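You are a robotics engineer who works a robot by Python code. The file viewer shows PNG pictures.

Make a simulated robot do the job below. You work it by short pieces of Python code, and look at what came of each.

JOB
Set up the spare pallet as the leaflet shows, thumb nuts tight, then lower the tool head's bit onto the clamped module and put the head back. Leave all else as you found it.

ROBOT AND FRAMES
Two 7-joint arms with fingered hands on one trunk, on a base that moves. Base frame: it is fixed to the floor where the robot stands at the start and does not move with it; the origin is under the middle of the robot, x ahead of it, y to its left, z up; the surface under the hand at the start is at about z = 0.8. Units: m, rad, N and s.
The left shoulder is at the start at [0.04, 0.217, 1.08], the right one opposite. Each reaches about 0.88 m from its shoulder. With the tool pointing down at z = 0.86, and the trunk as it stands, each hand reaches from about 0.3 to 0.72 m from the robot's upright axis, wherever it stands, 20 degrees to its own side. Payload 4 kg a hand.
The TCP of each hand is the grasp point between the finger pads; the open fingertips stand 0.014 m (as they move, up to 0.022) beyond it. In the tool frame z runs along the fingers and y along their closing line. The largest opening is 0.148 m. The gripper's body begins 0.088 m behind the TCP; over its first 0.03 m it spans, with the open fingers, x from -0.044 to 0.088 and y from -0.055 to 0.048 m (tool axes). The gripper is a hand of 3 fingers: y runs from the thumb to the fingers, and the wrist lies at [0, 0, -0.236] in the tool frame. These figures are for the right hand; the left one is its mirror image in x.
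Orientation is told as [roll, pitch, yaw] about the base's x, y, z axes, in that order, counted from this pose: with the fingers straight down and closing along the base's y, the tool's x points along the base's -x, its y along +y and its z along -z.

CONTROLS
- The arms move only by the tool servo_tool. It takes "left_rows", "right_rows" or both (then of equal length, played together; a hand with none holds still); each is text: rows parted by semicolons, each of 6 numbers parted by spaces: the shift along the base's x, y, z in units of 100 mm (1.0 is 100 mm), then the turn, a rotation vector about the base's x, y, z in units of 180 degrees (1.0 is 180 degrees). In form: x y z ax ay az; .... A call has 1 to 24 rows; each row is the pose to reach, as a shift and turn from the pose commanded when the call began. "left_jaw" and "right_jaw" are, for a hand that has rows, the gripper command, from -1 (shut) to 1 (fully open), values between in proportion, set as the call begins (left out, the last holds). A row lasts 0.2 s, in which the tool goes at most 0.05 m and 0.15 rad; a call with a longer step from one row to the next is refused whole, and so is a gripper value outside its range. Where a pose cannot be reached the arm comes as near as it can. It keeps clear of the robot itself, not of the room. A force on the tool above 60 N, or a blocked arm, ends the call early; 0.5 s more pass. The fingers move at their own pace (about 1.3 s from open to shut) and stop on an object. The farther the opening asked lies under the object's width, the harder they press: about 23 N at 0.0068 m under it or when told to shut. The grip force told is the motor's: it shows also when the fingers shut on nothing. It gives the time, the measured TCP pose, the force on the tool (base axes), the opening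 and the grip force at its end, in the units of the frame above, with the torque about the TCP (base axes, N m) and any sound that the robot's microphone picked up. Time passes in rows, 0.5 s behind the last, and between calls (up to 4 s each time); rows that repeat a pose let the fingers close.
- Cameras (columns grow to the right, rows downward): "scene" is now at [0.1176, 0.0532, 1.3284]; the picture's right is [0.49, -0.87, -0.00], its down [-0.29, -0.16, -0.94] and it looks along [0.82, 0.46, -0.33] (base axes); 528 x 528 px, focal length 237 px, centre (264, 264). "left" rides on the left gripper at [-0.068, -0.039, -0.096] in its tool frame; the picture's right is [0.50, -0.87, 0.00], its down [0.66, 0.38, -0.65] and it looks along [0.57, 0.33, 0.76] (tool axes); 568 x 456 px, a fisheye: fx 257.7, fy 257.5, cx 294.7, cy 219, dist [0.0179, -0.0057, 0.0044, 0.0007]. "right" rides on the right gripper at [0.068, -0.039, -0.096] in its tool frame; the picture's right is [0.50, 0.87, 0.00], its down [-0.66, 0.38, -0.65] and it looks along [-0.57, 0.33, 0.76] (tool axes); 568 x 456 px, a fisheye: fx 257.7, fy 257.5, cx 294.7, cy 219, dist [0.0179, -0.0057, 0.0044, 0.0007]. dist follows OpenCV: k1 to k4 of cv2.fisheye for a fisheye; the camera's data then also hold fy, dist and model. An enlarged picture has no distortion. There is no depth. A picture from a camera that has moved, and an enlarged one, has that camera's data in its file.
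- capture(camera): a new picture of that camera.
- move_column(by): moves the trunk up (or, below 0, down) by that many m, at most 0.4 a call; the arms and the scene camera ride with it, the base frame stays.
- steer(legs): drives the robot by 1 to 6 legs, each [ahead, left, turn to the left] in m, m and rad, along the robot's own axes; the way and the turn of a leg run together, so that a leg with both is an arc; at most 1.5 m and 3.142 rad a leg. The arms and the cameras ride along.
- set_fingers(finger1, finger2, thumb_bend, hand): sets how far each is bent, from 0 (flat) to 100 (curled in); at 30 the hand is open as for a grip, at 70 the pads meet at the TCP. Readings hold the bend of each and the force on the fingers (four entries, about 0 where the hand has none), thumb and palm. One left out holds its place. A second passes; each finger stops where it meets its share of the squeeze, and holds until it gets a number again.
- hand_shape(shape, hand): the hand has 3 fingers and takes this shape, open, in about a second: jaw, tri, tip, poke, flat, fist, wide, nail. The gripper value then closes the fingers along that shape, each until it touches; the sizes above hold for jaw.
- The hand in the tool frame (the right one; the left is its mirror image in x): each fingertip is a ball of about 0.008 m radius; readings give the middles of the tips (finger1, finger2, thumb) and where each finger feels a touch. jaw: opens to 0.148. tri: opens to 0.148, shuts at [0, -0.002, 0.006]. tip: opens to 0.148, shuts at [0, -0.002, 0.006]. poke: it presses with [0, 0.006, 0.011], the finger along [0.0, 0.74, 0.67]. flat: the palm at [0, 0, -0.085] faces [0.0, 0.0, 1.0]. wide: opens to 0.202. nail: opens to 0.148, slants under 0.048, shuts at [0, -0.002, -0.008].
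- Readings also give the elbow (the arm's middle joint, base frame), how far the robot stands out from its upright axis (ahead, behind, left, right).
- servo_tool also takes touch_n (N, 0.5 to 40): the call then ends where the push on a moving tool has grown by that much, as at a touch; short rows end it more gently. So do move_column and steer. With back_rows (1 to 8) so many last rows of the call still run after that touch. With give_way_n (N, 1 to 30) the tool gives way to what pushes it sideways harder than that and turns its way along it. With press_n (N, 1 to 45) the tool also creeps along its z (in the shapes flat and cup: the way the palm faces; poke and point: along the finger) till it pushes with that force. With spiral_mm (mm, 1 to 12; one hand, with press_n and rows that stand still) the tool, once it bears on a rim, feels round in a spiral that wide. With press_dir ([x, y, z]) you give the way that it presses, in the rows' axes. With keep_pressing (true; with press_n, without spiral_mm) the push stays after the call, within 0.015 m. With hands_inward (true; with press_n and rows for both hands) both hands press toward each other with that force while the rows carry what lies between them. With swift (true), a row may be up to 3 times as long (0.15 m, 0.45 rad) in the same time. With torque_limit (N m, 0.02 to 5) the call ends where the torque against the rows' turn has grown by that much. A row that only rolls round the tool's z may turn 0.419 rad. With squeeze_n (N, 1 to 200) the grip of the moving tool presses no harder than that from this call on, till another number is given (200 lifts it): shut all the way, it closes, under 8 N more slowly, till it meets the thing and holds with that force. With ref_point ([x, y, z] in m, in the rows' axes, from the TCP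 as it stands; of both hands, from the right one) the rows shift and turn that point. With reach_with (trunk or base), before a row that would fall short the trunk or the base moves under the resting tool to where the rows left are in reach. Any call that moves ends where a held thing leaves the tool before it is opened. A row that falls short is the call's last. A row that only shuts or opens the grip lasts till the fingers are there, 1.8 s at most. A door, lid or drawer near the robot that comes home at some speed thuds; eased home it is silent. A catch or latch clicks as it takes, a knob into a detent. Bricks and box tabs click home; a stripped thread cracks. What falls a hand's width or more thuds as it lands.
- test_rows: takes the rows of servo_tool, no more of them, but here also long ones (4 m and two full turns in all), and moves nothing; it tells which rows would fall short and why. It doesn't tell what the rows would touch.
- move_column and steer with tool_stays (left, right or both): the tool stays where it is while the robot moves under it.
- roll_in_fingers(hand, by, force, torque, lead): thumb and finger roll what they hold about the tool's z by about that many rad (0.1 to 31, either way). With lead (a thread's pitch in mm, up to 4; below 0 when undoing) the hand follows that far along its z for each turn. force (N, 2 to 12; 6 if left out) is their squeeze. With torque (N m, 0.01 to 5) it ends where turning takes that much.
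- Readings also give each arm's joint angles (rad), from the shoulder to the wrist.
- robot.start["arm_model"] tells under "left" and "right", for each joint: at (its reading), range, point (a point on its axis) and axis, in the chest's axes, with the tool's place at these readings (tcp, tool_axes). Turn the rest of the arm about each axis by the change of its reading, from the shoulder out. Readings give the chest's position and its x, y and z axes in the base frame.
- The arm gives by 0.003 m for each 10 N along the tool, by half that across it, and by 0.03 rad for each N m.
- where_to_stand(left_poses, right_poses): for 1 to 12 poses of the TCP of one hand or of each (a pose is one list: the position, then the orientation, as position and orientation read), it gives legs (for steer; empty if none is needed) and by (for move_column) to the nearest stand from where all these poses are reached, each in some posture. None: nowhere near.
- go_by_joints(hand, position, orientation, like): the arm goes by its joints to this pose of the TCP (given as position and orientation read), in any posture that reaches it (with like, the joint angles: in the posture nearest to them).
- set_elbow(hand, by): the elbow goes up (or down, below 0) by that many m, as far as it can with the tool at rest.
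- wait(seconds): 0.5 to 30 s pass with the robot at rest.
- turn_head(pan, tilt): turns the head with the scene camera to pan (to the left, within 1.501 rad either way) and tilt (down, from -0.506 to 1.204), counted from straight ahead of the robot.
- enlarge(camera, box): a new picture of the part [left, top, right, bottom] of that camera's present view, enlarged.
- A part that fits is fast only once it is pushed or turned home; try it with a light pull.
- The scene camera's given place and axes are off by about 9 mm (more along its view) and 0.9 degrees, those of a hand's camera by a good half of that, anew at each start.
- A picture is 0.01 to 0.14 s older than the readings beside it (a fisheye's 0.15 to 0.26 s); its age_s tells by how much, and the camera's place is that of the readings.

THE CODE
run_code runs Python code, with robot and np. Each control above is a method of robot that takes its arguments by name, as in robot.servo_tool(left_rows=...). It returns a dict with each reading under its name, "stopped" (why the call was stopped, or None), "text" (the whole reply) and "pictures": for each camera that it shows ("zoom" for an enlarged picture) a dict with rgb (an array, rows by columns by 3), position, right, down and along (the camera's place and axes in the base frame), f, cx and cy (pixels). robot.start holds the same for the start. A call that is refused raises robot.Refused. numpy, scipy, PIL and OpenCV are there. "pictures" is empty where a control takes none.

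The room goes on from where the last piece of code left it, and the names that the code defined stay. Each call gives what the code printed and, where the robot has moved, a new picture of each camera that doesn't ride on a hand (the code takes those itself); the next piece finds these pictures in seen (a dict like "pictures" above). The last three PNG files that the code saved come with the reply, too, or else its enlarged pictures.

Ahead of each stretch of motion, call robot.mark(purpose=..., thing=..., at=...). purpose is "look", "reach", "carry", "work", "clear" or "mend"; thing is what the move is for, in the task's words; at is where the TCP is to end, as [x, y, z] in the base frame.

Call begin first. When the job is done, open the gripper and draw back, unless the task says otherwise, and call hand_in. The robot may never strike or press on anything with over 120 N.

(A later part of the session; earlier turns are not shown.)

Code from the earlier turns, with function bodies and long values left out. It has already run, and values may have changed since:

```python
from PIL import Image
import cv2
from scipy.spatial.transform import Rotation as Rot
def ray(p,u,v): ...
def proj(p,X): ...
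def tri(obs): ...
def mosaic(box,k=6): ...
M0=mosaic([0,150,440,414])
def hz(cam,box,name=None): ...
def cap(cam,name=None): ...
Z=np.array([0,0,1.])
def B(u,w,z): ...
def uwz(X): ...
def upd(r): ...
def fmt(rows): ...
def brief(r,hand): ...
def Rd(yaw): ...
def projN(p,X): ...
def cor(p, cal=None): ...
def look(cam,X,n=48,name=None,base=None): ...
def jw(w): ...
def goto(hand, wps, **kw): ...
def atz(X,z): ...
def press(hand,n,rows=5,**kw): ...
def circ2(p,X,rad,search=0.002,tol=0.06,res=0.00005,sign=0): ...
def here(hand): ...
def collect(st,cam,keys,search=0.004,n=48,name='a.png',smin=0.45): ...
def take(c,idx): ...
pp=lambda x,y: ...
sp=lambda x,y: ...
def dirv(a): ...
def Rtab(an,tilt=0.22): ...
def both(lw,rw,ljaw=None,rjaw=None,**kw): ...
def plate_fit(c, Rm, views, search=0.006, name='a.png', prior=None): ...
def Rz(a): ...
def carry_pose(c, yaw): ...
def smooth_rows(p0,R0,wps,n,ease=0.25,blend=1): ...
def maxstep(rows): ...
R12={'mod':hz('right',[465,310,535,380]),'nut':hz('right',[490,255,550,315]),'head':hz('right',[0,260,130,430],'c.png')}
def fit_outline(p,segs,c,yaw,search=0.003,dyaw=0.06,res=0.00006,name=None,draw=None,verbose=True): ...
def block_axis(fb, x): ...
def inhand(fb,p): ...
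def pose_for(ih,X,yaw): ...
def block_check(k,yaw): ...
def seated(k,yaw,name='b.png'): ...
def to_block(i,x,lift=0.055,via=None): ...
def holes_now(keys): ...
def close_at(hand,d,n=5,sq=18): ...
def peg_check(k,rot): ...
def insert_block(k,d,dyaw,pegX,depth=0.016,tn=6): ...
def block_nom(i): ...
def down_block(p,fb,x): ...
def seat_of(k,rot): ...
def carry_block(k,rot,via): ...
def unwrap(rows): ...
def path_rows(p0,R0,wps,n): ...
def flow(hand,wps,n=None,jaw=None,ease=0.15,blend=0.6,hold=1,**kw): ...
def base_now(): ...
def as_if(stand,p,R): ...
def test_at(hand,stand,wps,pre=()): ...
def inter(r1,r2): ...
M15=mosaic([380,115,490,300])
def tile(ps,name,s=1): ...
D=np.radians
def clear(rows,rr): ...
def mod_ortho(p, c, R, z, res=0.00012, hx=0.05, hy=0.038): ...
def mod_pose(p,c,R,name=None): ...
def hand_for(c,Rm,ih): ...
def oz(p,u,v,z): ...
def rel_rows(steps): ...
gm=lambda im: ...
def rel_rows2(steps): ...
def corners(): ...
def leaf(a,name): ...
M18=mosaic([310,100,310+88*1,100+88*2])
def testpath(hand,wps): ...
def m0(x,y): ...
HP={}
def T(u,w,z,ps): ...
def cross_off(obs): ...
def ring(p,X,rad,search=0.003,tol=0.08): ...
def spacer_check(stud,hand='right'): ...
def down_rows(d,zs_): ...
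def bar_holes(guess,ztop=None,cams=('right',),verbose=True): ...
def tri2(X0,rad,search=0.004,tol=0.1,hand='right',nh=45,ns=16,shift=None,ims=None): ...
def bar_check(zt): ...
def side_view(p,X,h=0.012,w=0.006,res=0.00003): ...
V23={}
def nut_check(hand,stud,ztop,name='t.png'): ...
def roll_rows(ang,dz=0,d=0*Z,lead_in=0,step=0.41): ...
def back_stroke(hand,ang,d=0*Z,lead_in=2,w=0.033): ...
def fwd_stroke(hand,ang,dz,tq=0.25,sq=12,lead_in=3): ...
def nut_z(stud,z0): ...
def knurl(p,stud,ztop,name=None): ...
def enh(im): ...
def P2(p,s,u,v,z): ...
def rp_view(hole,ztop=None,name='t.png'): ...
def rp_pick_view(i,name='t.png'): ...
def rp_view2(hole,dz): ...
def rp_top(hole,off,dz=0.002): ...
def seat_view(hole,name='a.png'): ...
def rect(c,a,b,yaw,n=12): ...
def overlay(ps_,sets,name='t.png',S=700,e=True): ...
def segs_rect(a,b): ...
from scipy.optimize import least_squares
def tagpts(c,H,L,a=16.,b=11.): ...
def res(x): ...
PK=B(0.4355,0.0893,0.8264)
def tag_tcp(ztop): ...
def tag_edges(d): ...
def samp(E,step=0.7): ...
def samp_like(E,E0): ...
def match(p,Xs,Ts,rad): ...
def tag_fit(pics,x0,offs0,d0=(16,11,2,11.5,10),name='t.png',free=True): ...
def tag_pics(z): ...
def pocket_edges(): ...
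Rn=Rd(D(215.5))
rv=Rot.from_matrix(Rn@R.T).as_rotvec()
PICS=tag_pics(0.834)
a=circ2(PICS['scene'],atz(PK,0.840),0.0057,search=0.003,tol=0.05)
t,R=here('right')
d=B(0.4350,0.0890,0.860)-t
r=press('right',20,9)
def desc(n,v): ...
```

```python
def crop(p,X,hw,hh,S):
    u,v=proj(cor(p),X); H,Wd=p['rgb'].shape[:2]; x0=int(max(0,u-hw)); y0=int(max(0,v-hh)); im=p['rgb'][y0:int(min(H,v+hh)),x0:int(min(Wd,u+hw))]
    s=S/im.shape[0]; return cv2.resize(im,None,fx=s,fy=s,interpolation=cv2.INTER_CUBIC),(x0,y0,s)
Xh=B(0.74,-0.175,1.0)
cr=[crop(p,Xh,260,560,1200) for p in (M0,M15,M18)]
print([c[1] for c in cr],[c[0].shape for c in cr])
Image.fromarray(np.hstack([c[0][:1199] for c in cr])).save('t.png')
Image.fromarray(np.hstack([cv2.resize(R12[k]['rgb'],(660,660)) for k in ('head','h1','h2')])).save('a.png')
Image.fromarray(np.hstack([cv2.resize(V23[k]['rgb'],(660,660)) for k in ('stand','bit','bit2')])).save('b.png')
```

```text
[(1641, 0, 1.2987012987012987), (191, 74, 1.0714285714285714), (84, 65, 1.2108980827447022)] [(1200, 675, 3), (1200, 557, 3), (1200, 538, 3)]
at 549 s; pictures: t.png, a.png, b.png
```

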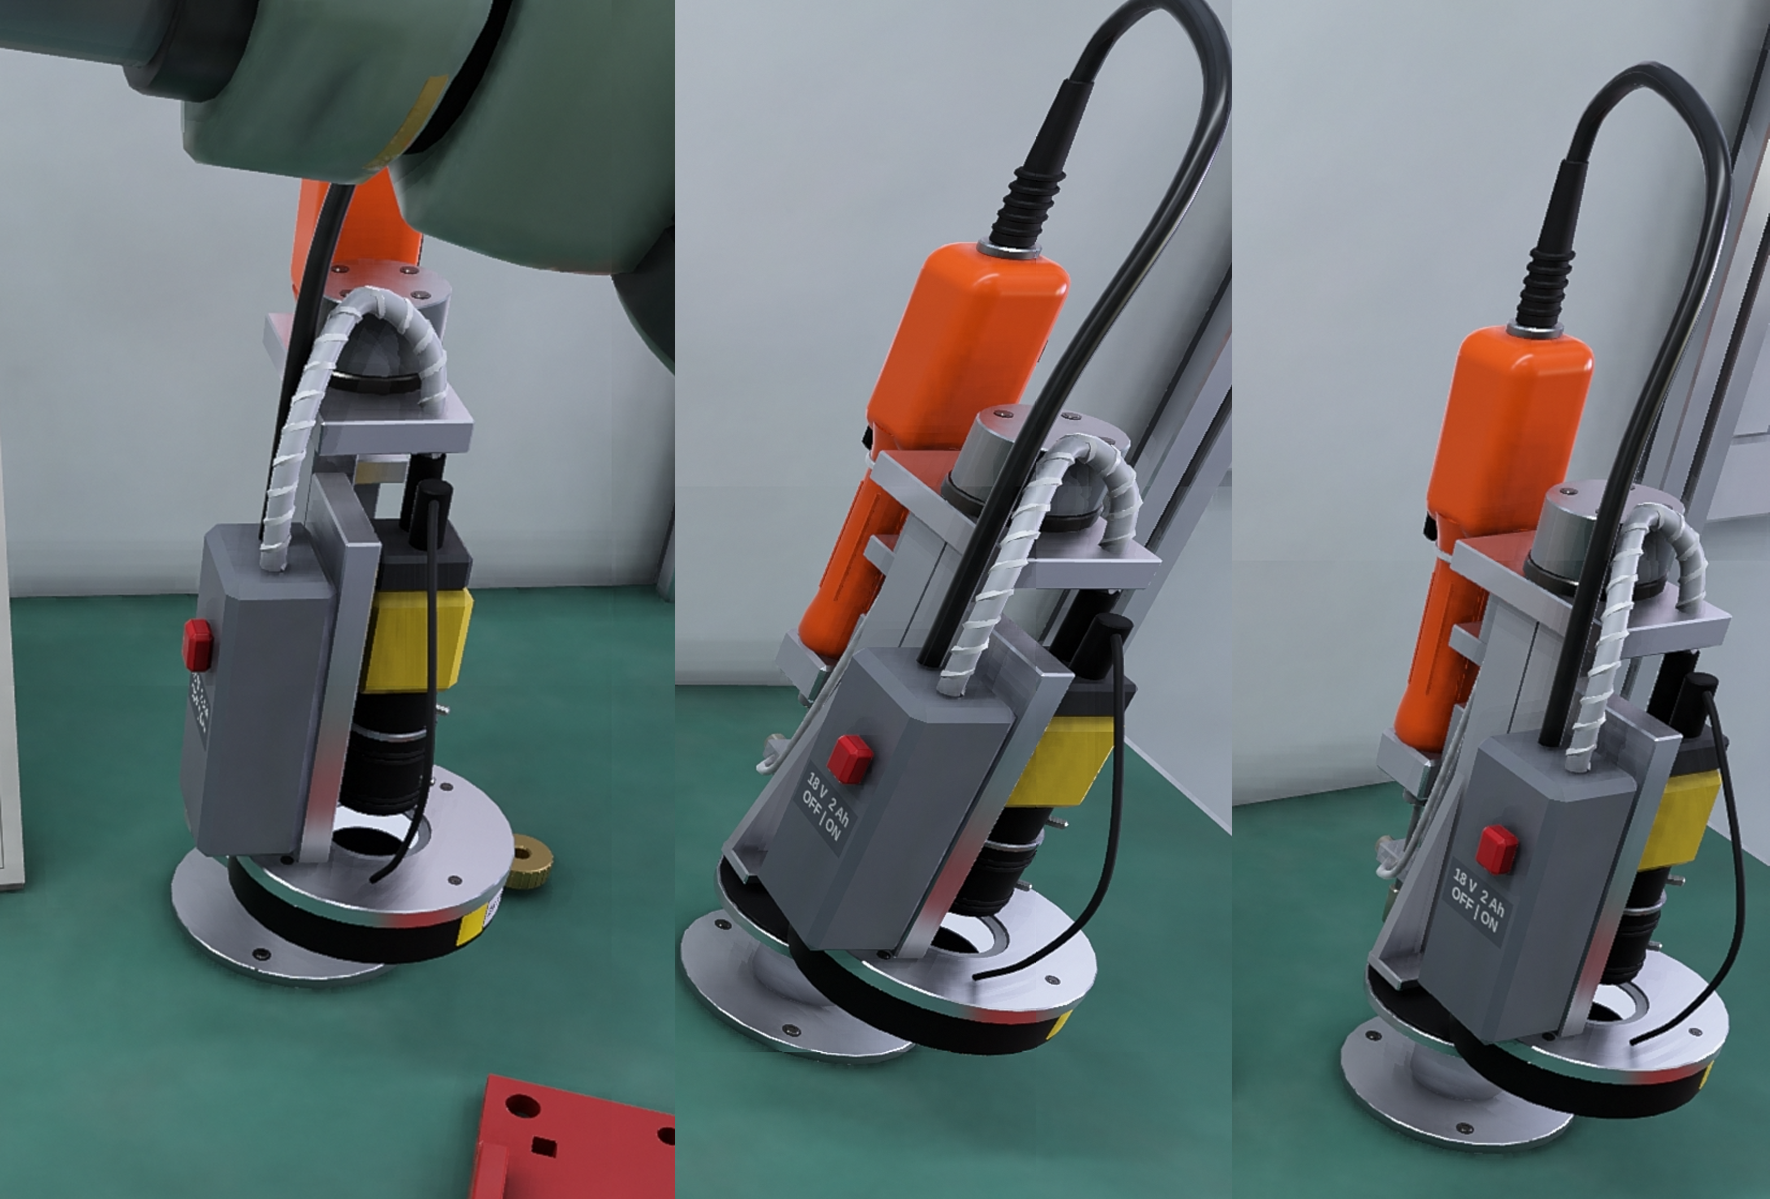

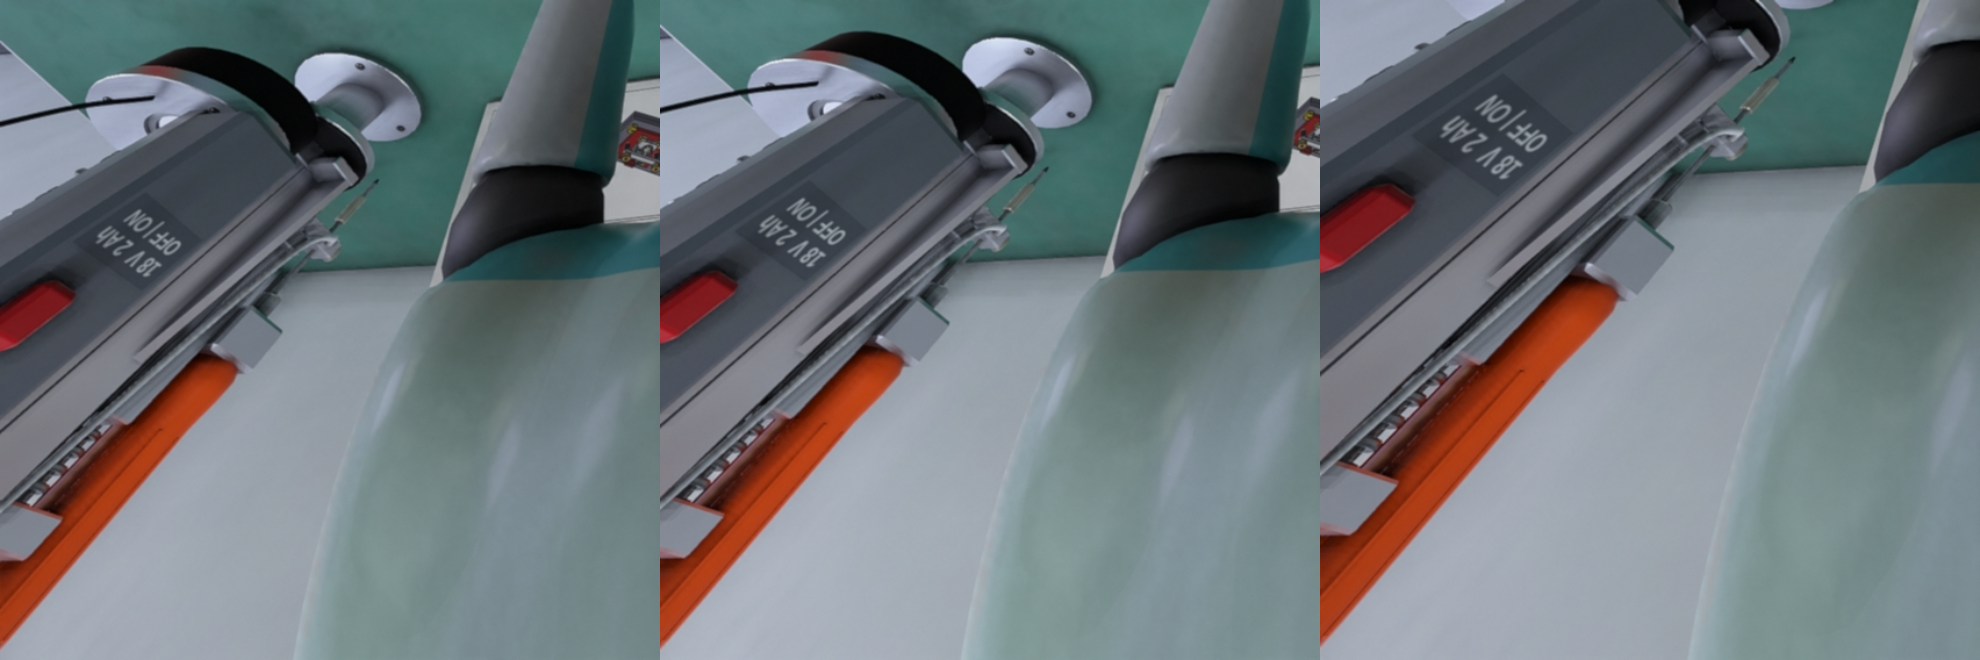

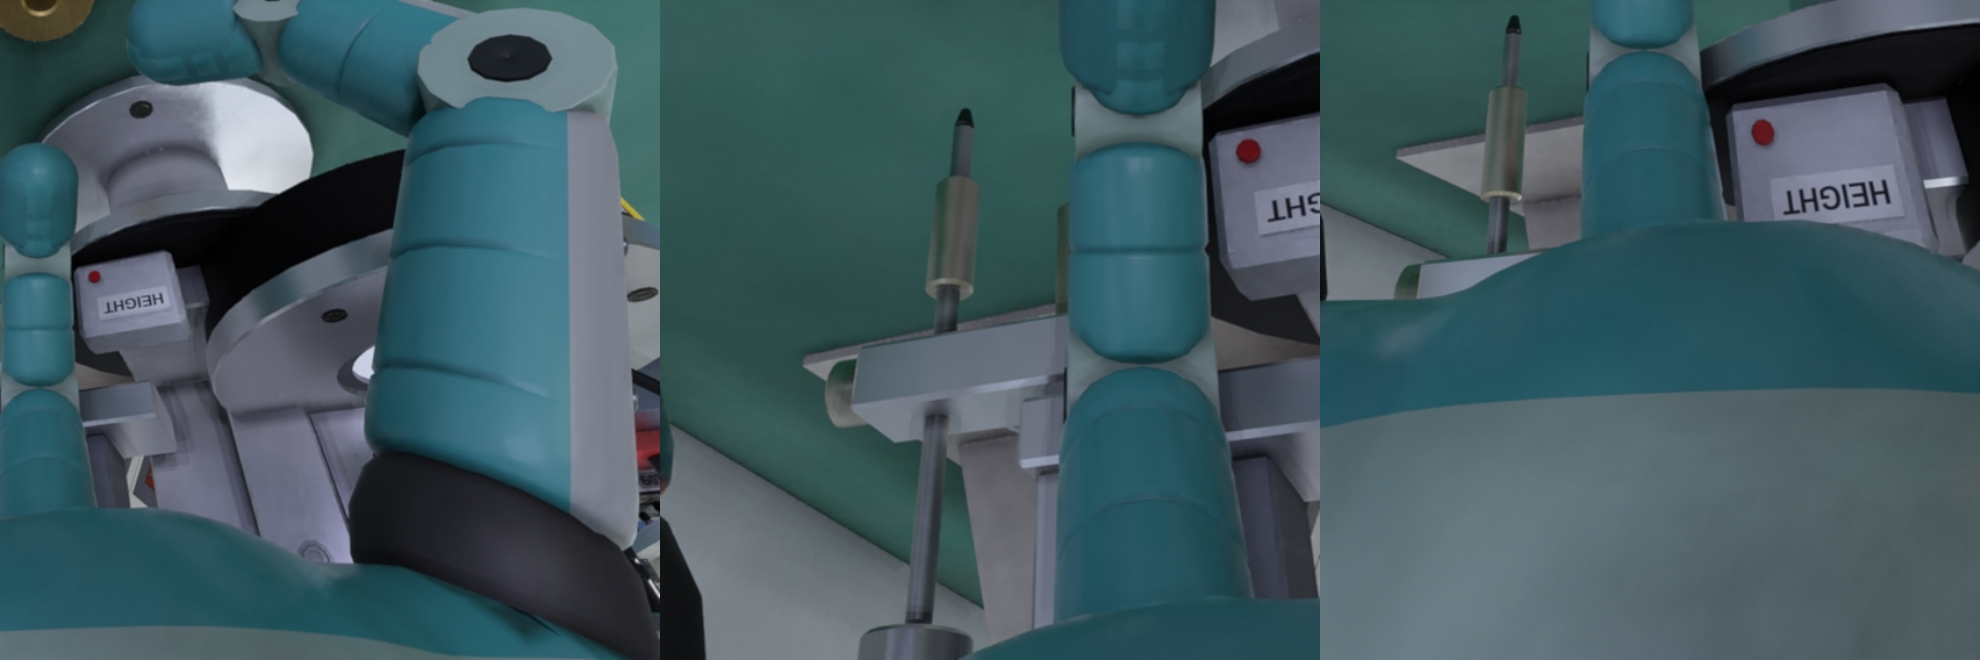

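```python
P0,P15,P18=cor(M0),cor(M15),cor(M18)
def un(k,pts):
    x0,y0,s=cr[k][1]; ox=[0,675,1232][k]; return np.array([((x-ox)/s+x0,y/s+y0) for x,y in pts])
def dens(P,n=400):
    L=np.r_[0,np.cumsum(np.linalg.norm(np.diff(P,axis=0),axis=1))]; s=np.linspace(0,L[-1],n); return np.c_[np.interp(s,L,P[:,0]),np.interp(s,L,P[:,1])]
def tri_curve(pa,A,others,dr=(0.45,0.85)):
    out=[]
    for q in A:
        o_,v=ray(pa,*q); ds=np.linspace(*dr,800); X=o_+ds[:,None]*v; E=0
        for p,Cv in others:
            pr=projN(p,X); E=E+np.min(np.linalg.norm(pr[:,None]-dens(Cv)[None],axis=2),axis=1)**2
        i=E.argmin(); out.append(X[i]); print((uwz(X[i])*1e3).round(0),round(float(np.sqrt(E[i])),1))
    return np.array(out)
c0_=un(0,[(268,540),(275,480),(283,430),(295,370),(310,290),(325,235),(342,185)])
c15_=un(1,[(930,660),(960,580),(1000,490),(1035,420),(1075,360),(1120,290),(1165,220),(1200,150),(1218,80),(1205,30),(1165,0),(1120,20),(1095,50),(1078,82),(1012,245)])
c18_=un(2,[(1553,742),(1570,660),(1595,580),(1615,500),(1640,430),(1670,350),(1700,270),(1718,190),(1705,130),(1675,90),(1645,73),(1605,95),(1585,130),(1577,160),(1537,325)])
print('cable low'); CBL=tri_curve(P0,c0_,[(P15,c15_[:9]),(P18,c18_[:9])])
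print('cable high'); CBH=tri_curve(P18,c18_[4:],[(P15,c15_)])
h0=un(0,[(273,568),(283,490),(300,420),(322,360),(345,318),(372,300),(405,315),(428,350),(434,385),(432,405)])
h15=un(1,[(952,692),(975,630),(1000,570),(1030,505),(1055,465),(1080,448),(1108,462),(1125,495),(1117,540)])
h18=un(2,[(1578,768),(1593,700),(1610,630),(1622,570),(1635,530),(1655,516),(1680,535),(1692,570),(1690,608)])
print('hose'); HOS=tri_curve(P0,h0,[(P15,h15),(P18,h18)])
def tri3(a,b,c):
    L=[(p,*un(k,[q])[0]) for k,(p,q) in enumerate(zip((P0,P15,P18),(a,b,c))) if q is not None]; X,e=tri(L); print((uwz(X)*1e3).round(1),e); return X
print('hose foot'); tri3((432,405),(1117,540),(1690,608)); print('hose bat'); tri3((273,568),(952,692),(1578,768))
print('driver top'); tri3(None,(1012,247),(1536,328))
```

```text
cable low
[ 687. -139. 1000.] 6.0
[ 691. -140. 1021.] 3.0
[ 694. -141. 1038.] 3.9
[ 696. -143. 1058.] 6.1
[ 699. -145. 1084.] 4.6
[ 701. -148. 1101.] 2.7
[ 703. -152. 1116.] 1.1
cable high
[ 697. -147. 1112.] 0.8
[ 706. -157. 1135.] 0.1
[ 708. -162. 1159.] 0.9
[ 711. -163. 1182.] 0.3
[ 738. -175. 1195.] 0.8
[ 667.  -99. 1218.] 0.4
[ 788. -186. 1205.] 5.7
[ 832. -207. 1193.] 0.2
[ 814. -187. 1184.] 0.7
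[ 807. -181. 1176.] 1.1
[ 816. -189. 1116.] 0.4
hose
[ 668. -138.  999.] 2.0
[ 673. -139. 1026.] 1.3
[ 680. -143. 1047.] 2.4
[ 690. -150. 1064.] 1.5
[ 698. -158. 1075.] 0.3
[ 702. -167. 1079.] 3.3
[ 706. -180. 1073.] 0.4
[ 701. -188. 1063.] 1.6
[ 699. -192. 1051.] 1.2
[ 696. -191. 1045.] 4.4
hose foot
[ 696.2 -191.2 1045.5] [0.0003, 0.0014, 0.001]
hose bat
[ 668.8 -137.7  999.6] [0.0004, 0.0, 0.0003]
driver top
[ 820.4 -191.7 1113.5] [0.0001, 0.0001]
at 549 s; pictures: none, as the robot has not moved
```

```python
# outline points of the stub's top face in the three crops
E0_=un(0,[(330,268),(370,261),(410,264),(440,277),(451,293),(440,309)])
E15=un(1,[(977,420),(985,410),(1005,404),(1030,404),(1075,408),(1105,419),(1125,436),(1131,449),(990,437),(1010,447)])
E18=un(2,[(1547,493),(1555,484),(1575,480),(1600,480),(1645,487),(1670,497),(1684,512),(1560,508),(1585,517)])
def res(x):
    out=[]
    for p,E in ((P0,E0_),(P15,E15),(P18,E18)):
        C=projN(p,np.array([B(x[0]/1e3,x[1]/1e3,x[2]/1e3)+x[3]/1e3*dirv(a) for a in np.linspace(0,6.283,720)]))
        out+=list(np.min(np.linalg.norm(E[:,None]-C[None],axis=2),axis=1))
    return np.array(out)
o=least_squares(res,[731,-175,1074,26],diff_step=1e-3,loss='soft_l1'); print(o.x.round(1),o.fun.round(1))
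tri3((341,269),(1003,414),(1568,492)); tri3((410,270),(1071,417),None)
print('plate FR top/bot'); tri3((473,422),(1161,561),(1731,617)); tri3((470,446),(1147,584),(1725,642))
print('ring bottom/top left tangent'); 
STUB=B(*(o.x[:3]/1e3))
ims=[]
for k,p in enumerate((P0,P15,P18)):
    im=cr[k][0].copy(); x0,y0,s=cr[k][1]
    for zz,rr_,col in ((0,o.x[3],(255,0,0)),(-0.023,o.x[3],(0,255,0)),(-0.031,o.x[3]+1.5,(0,255,255))):
        for q in projN(p,np.array([STUB+zz*Z+rr_/1e3*dirv(a) for a in np.linspace(0,6.283,60)])): cv2.circle(im,(int((q[0]-x0)*s),int((q[1]-y0)*s)),1,col,-1)
    cy=[350,480,550][k]; cx=[370,370,370][k]; ims.append(cv2.resize(im[cy-165:cy+165,cx-165:cx+165],(660,660),interpolation=cv2.INTER_CUBIC))
Image.fromarray(np.hstack(ims)).save('t.png')
```

```text
[ 733.7 -177.4 1072.6   24.7] [2.9 0.3 1.2 0.3 0.7 3.3 0.9 0.3 2.1 2.4 5.3 3.7 1.4 0.3 2.7 3.9 1.  1.8 1.8 1.4 0.8 0.4 1.1 1.8 1.6]
[ 748.6 -167.5 1073. ] [0.0001, 0.0003, 0.0003]
[ 746.9 -191.4 1073. ] [0.0002, 0.0002]
plate FR top/bot
[ 688.  -203.4 1042.7] [0.0001, 0.0003, 0.0002]
[ 688.2 -204.  1033.5] [0.0004, 0.0009, 0.0009]
ring bottom/top left tangent
at 549 s; pictures: t.png
```

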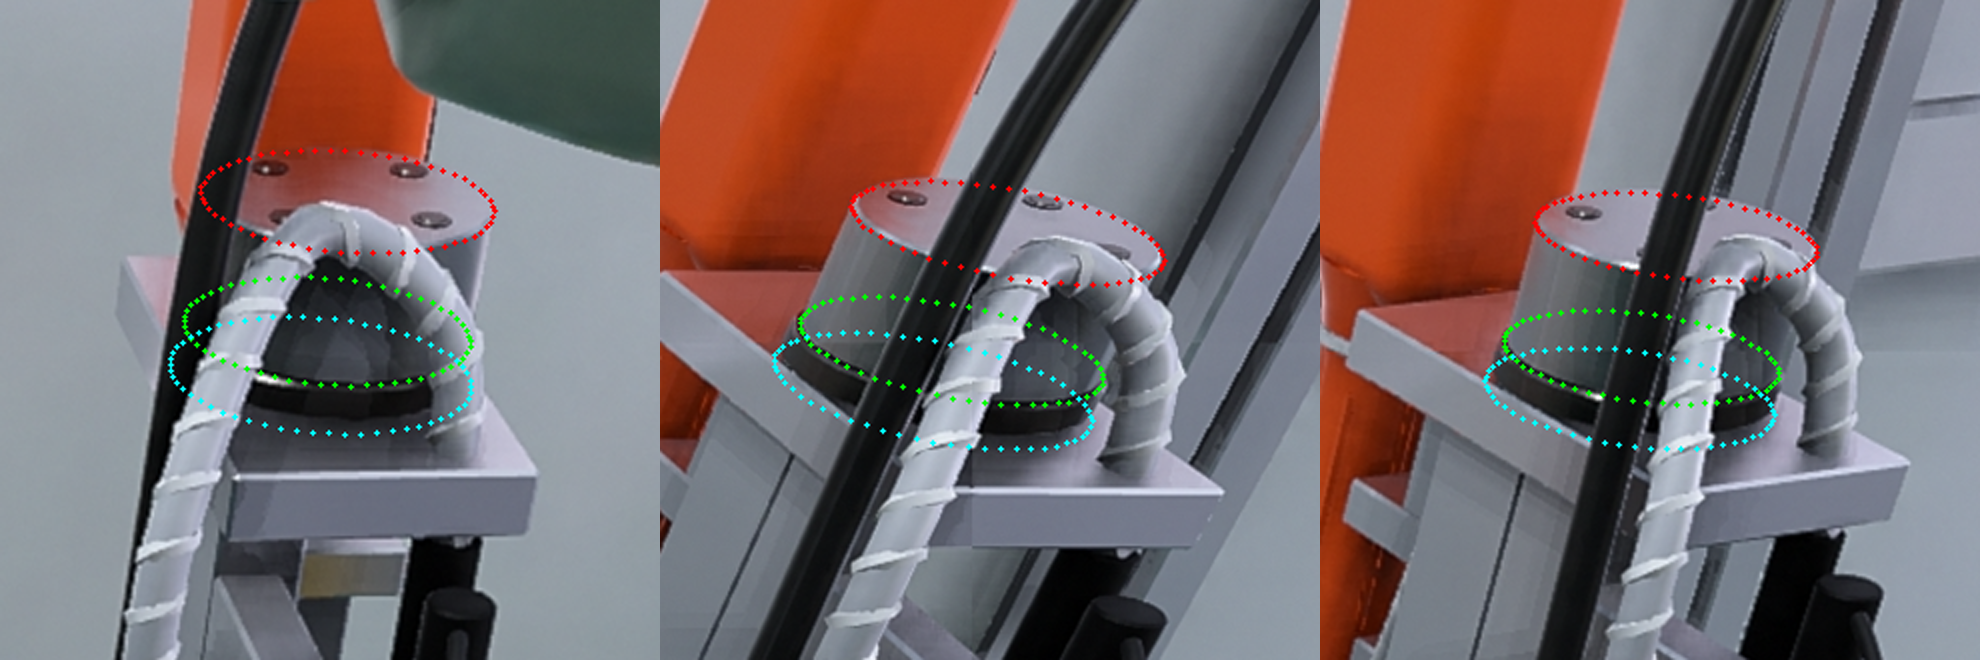

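```python
STUB=B(0.7345,-0.1775,1.073)
for h in (100,150,200):
  for ps0,seq in ((270,[240,270]),(30,[150,90,30])):
    wp=[T(435,89,900,215.5)]+[T(500,-50,1050-h,s) for s in seq[:-1]]+[T(600,-175,1140-h,ps0),T(734.5,-177.5,1140-h,ps0),T(734.5,-177.5,1062-h,ps0),T(734.5,-177.5,1140-h,ps0),T(600,-150,1140-h,ps0+20),T(431,96,1140-h,ps0+60),T(431,96,1095-h,ps0+60)]
    print(h,ps0,end=' '); testpath('right',wp)
```

```text
100 270 right hand would fall short: row 4, 5, 6, 7, 8 (row 4: joint 7 at its end (1 is at the shoulder); short by 0.083 m and 0.0 rad; another posture of the arm reaches the last pose; with reach_with the robot looks for a place from which the rows are in reach)
100 30 every row is in reach
150 270 right hand would fall short: row 4, 5, 6, 7 (row 4: joint 7 at its end (1 is at the shoulder); short by 0.053 m and 0.0 rad; another posture of the arm reaches the last pose; with reach_with the robot looks for a place from which the rows are in reach)
150 30 every row is in reach
200 270 right hand would fall short: row 4, 5, 6, 7 (row 4: joint 7 at its end (1 is at the shoulder); short by 0.031 m and 0.0 rad; another posture of the arm reaches the last pose; with reach_with the robot looks for a place from which the rows are in reach)
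200 30 every row is in reach
at 549 s; pictures: scene
```

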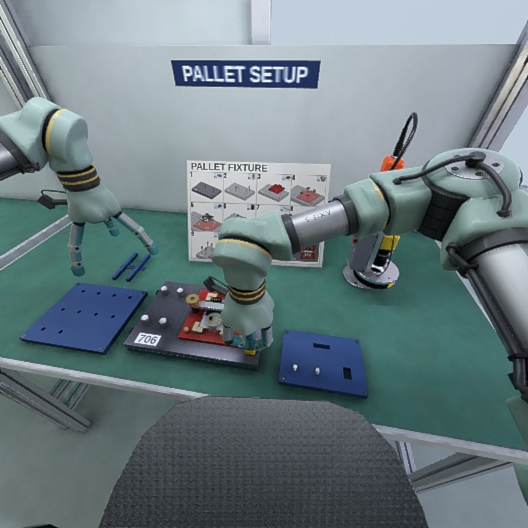

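```python
pa=cor(hz('scene',[368,100,456,188],'t.png')); print((uwz(pa['position'])*1e3).round(0))
```

```text
[ 179.   18. 1288.]
at 549 s; pictures: t.png
```

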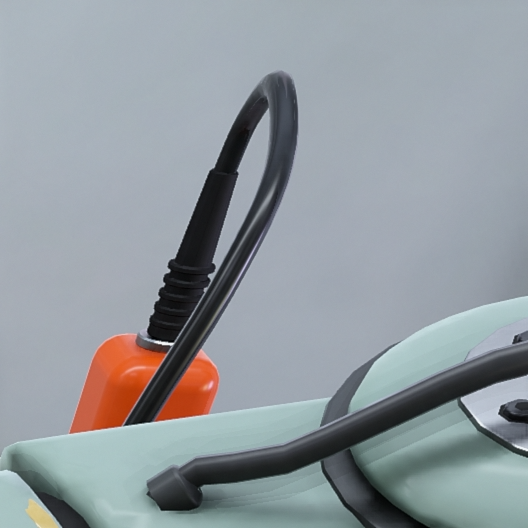

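```python
ca=np.array([(140,420),(175,365),(210,305),(245,245),(272,190),(283,140),(284,100),(276,82),(256,105),(240,135),(225,172),(163,340)],float)
CB2=tri_curve(pa,ca,[(P18,c18_),(P15,c15_)])
```

```text
[ 703. -153. 1120.] 1.1
[ 708. -159. 1136.] 0.8
[ 711. -165. 1155.] 1.1
[ 720. -172. 1170.] 1.3
[ 734. -179. 1184.] 1.3
[ 751. -182. 1195.] 1.5
[ 823. -203. 1195.] 1.1
[ 790. -187. 1205.] 6.3
[ 752. -171. 1204.] 1.3
[ 819. -191. 1185.] 1.2
[ 820. -191. 1173.] 2.3
[ 814. -187. 1115.] 3.4
at 549 s; pictures: none, as the robot has not moved
```

```python
robot.mark(purpose="clear",thing="tag",at=list(B(0.435,0.09,1.05)))
r=upd(robot.move_column(by=0.2,tool_stays='left')); brief(r,'right'); brief(r,'left')
pl=cor(look('left',atz(PK,0.834),n=20)); ph=cor(look('right',atz(PK,0.834),n=30)); ps=cor(look('scene',atz(PK,0.834),n=20))
overlay([pl,ph,ps],[],S=660)
```

```text
t 550.0 stop: the held thing left the tool; the commanded pose is now the measured one | right uwz [0.4372 0.0878 0.8604] rpy [-0.002, 0.002, -2.744] F [0.5, 0.2, 0.1] M [-0.02, -0.02, 0.02] w 0.0058 g 8.0 ff [0.0, 0.0, 0.1, 0.0, 0.0, 0.0]
    ['stopped: the held thing left the tool; the commanded pose is now the measured one']
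t 550.0 stop: the held thing left the tool; the commanded pose is now the measured one | left uwz [0.548  0.419  0.9649] rpy [-0.001, 0.002, 2.019] F [1.0, 0.1, 1.1] M [-0.04, 0.01, 0.01] w 0.1474 g 0.1 ff [0.0, 0.0, 0.1, 0.1, 0.0, 0.0]
    ['stopped: the held thing left the tool; the commanded pose is now the measured one']
at 550 s; pictures: scene, t.png
```

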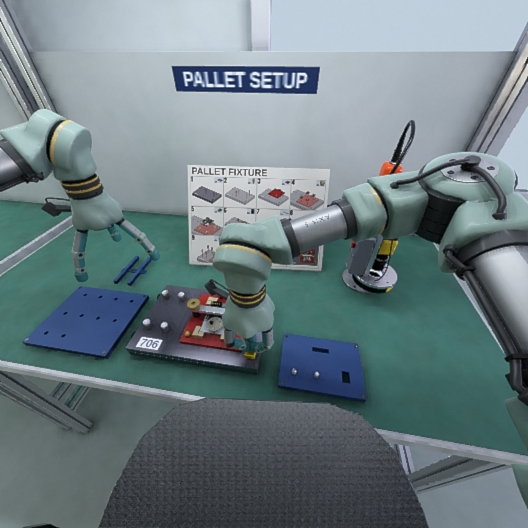

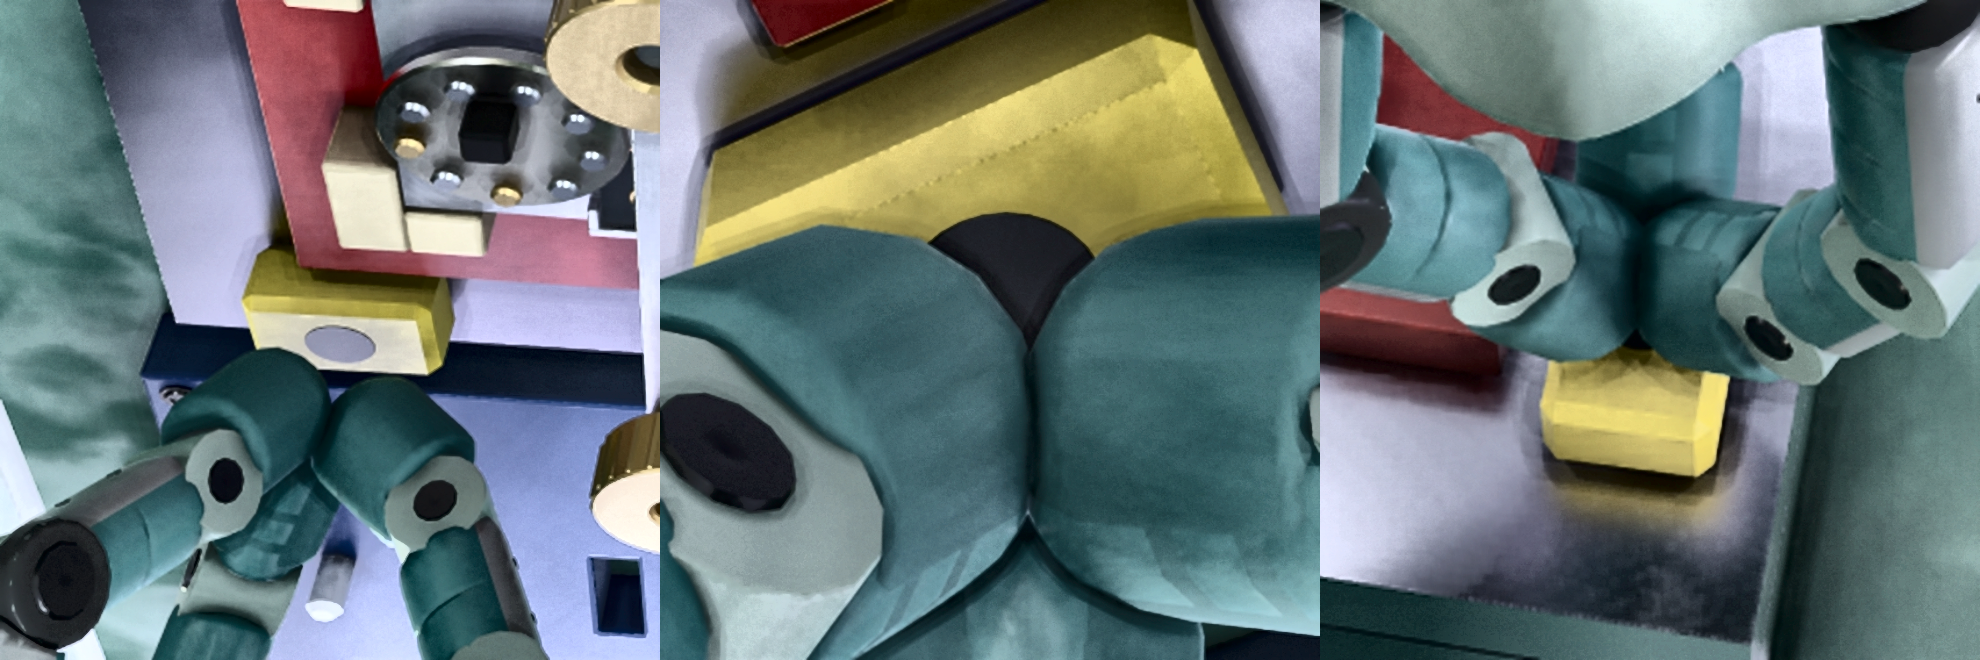

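```python
print([l for l in r['text'].split('\n') if l.startswith(('trunk','chest'))])
up=float(r['text'].split('trunk travel left (down, up): [')[1].split(']')[0].split(',')[1]); by=round(up-0.065,3); print(by)
r=upd(robot.move_column(by=by,tool_stays='left')); brief(r,'right'); brief(r,'left')
print([l for l in r['text'].split('\n') if l.startswith(('trunk','chest'))])
```

```text
['trunk travel left (down, up): [-0.258, 0.247]', 'chest position: [0.0775, -0.0129, 1.0868]', 'chest axes: [[0.9955, -0.0942, -0.0051], [0.0942, 0.9955, -0.0018], [0.0053, 0.0013, 1.0]]']
0.182
t 553.4 stop: None | right uwz [0.4377 0.0895 1.0435] rpy [-0.002, 0.002, -2.744] F [0.0, -0.4, 0.8] M [0.02, -0.01, 0.02] w 0.0044 g 0.1 ff [0.0, 0.0, 0.0, 0.0, 0.1, 0.0]
t 553.4 stop: None | left uwz [0.5475 0.4187 0.9645] rpy [-0.001, 0.002, 2.019] F [-0.1, -0.7, -0.3] M [-0.02, 0.0, 0.01] w 0.1474 g 0.1 ff [0.0, 0.0, 0.0, 0.0, 0.0, 0.0]
['trunk travel left (down, up): [-0.44, 0.065]', 'chest position: [0.0771, -0.0119, 1.2661]', 'chest axes: [[0.9955, -0.0942, -0.0046], [0.0942, 0.9955, -0.0017], [0.0047, 0.0013, 1.0]]']
at 553 s; pictures: scene
```

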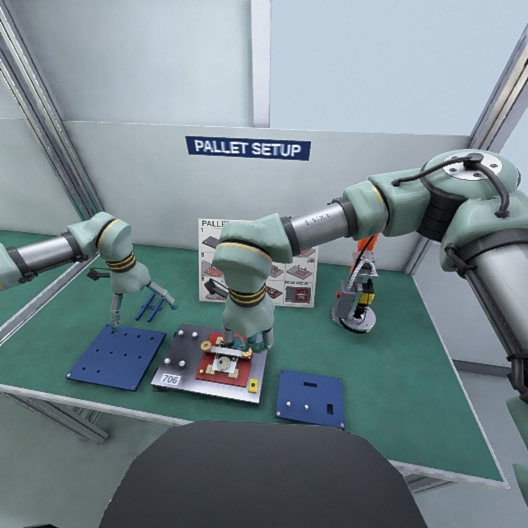

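```python
MP=mosaic([150,320,270,408]); Image.fromarray(MP['rgb']).save('t.png')
MH=mosaic([320,236,400,336]); Image.fromarray(cv2.resize(MH['rgb'],None,fx=1.2,fy=1.2)).save('a.png')
pm=cor(look('left',B(0.495,0.177,0.85),n=32)); Image.fromarray(enh(cv2.resize(pm['rgb'],(1000,1000)))).save('b.png')
wp=[T(450,40,1080,180),T(520,-90,1130,100),T(610,-175,1140,30),T(734.5,-177.5,1138,30),T(734.5,-177.5,1062,30),T(734.5,-177.5,1140,30),T(600,-150,1140,50),T(431,96,1140,100),T(431,96,1095,100)]
testpath('right',wp)
```

```text
every row is in reach
at 553 s; pictures: scene, t.png, a.png, b.png
```

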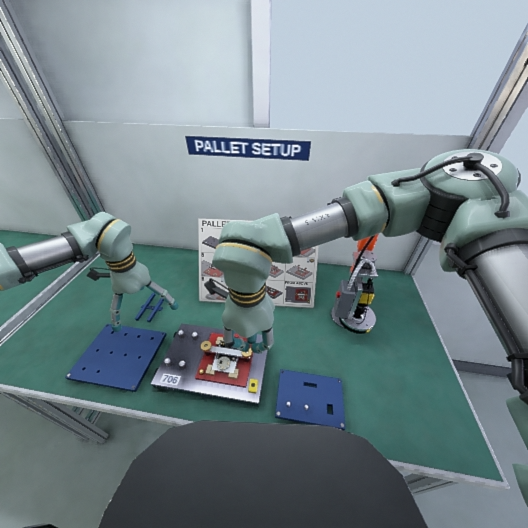

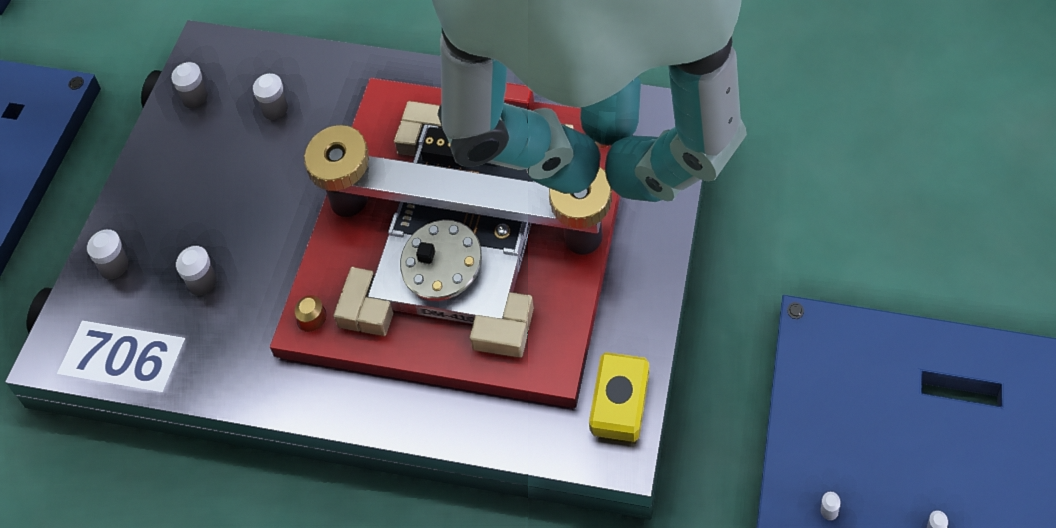

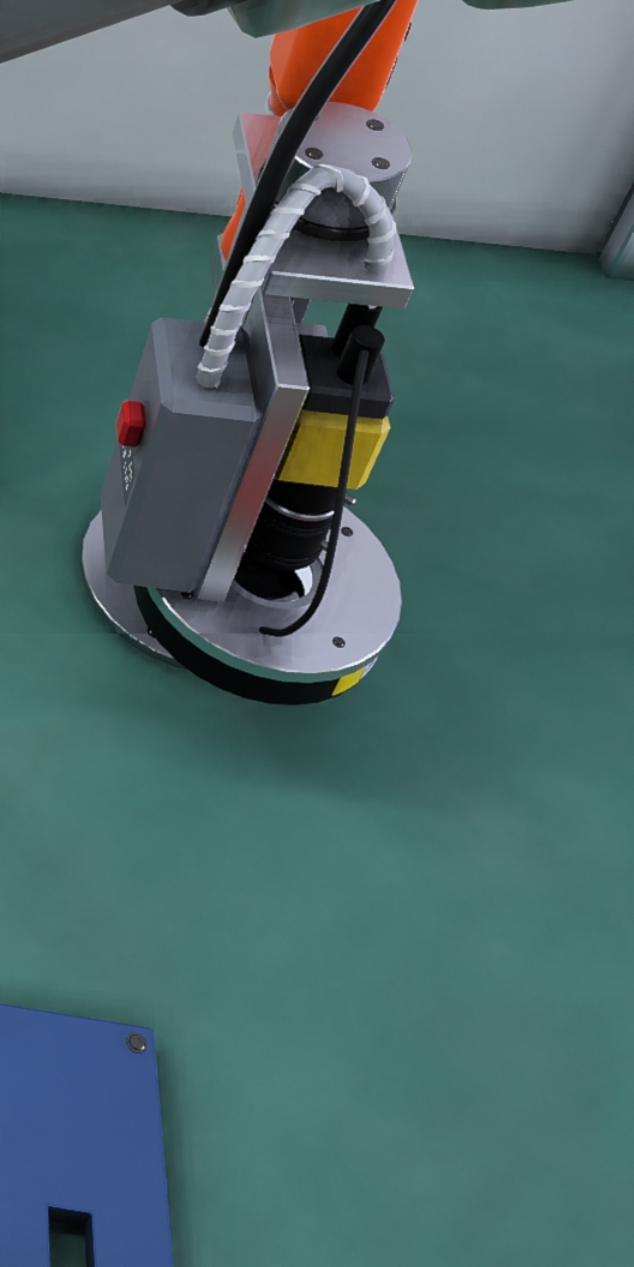

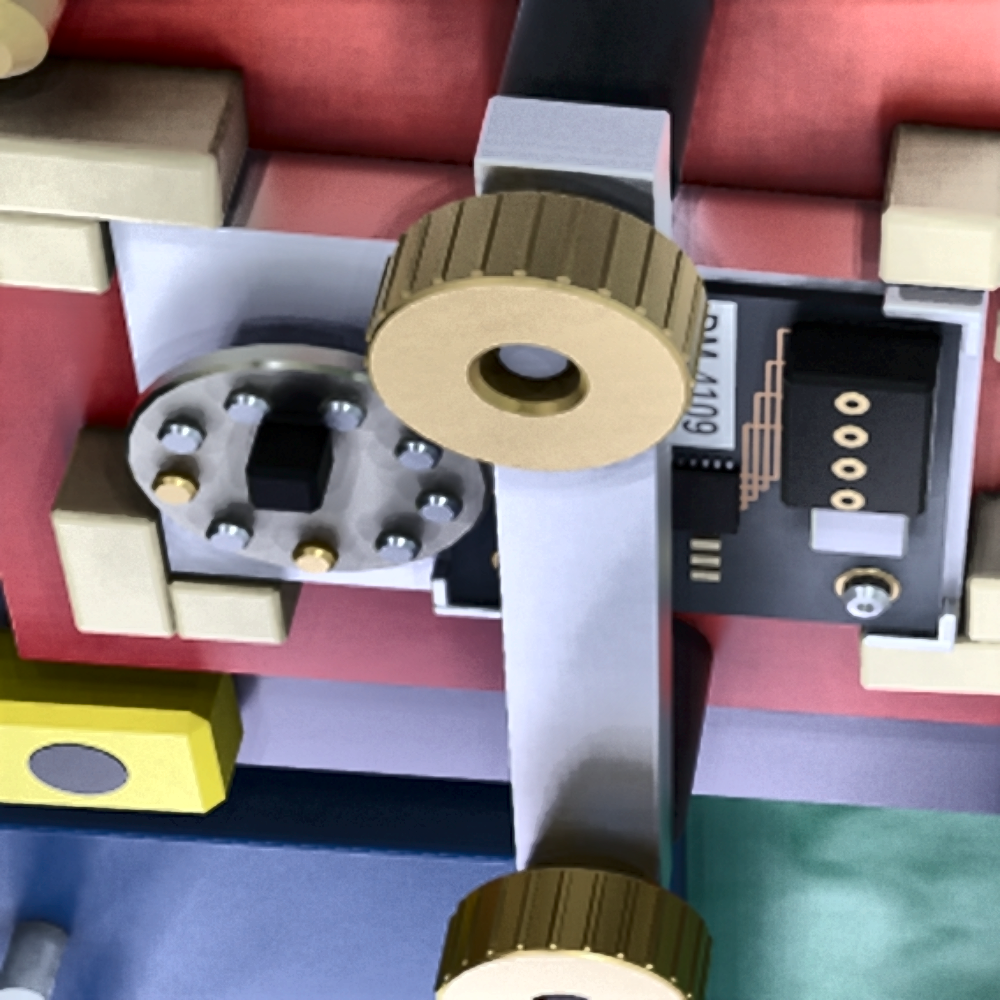

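```python
robot.mark(purpose="reach",thing="tool head",at=list(B(0.7345,-0.1775,1.062)))
r=flow('right',[T(455,30,1082,175),T(520,-95,1128,100),T(625,-176,1142,30)],jaw=jw(0.086),swift=True,hold=1)
ph=cap('right','a.png')
MH2=mosaic([320,200,408,376]); Image.fromarray(MH2['rgb']).save('t.png')
```

```text
t 557.8 stop: None | right uwz [ 0.6253 -0.1766  1.1423] rpy [-0.005, 0.002, 0.301] F [-0.1, 0.3, 0.5] M [0.01, 0.01, 0.04] w 0.0853 g 0.0 ff [0.0, 0.0, 0.0, 0.0, 0.1, 0.1]
    ["right joints allow a turn about the tool's z of: [2.094, -4.363]"]
   rows 19 cam-tcp [ 625.6 -175.8 1142.1] aim [ 625. -176. 1142.]
at 558 s; pictures: scene, a.png, t.png
```

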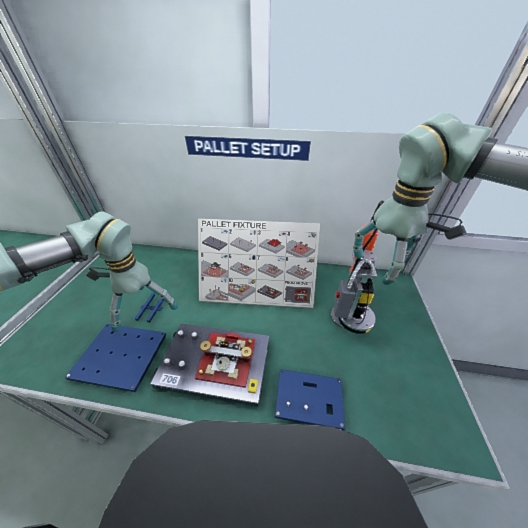

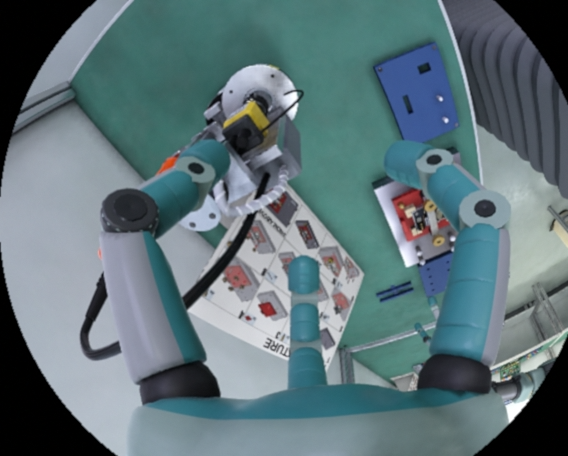

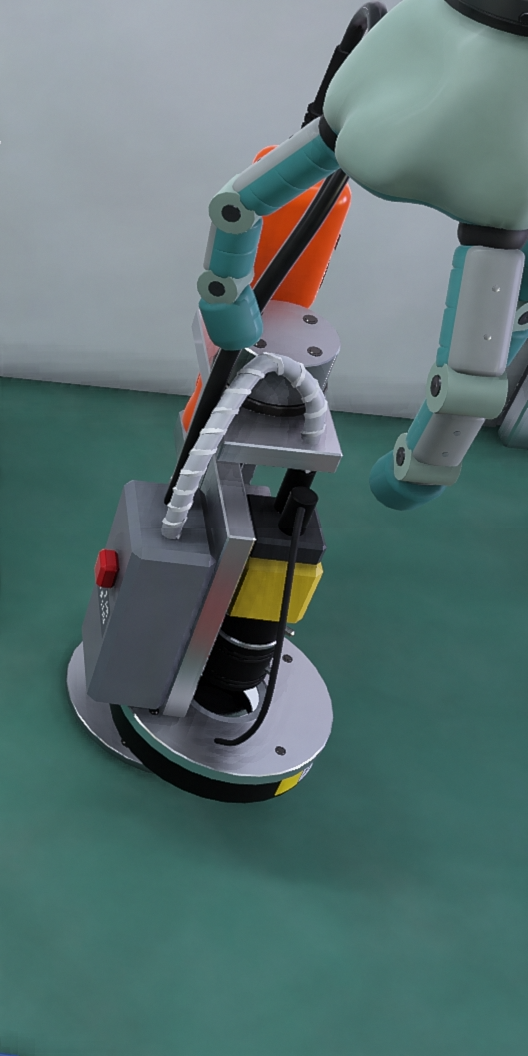

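```python
ph0=cor(look('right',B(0.72,-0.178,1.06),n=70)); RH0=ph0
r=flow('right',[T(690,-173,1140,30),T(734.5,-177.5,1136,30)],n=5,hold=2)
t,R=here('right')
ph=cor(look('right',STUB,n=80)); ps=cor(look('scene',STUB,n=30))
C=lambda c,rr_,n=60:[c+rr_*dirv(a) for a in np.linspace(0,6.283,n)]
overlay((ph0,ph,ps),[(C(STUB,0.025),(255,0,0)),(C(STUB-0.025*Z,0.0265),(0,255,0))],S=660)
cap('right','a.png');
```

```text
t 559.5 stop: None | right uwz [ 0.7359 -0.1778  1.1366] rpy [0.004, 0.001, 0.3] F [0.9, -0.4, 0.1] M [-0.01, -0.03, -0.03] w 0.0853 g 0.1 ff [0.0, 0.0, 0.0, 0.0, 0.0, 0.1]
    ["right joints allow a turn about the tool's z of: [2.094, -4.014]"]
   rows 5 cam-tcp [ 735.3 -177.1 1136.2] aim [ 734.5 -177.5 1136. ]
at 559 s; pictures: scene, t.png, a.png
```

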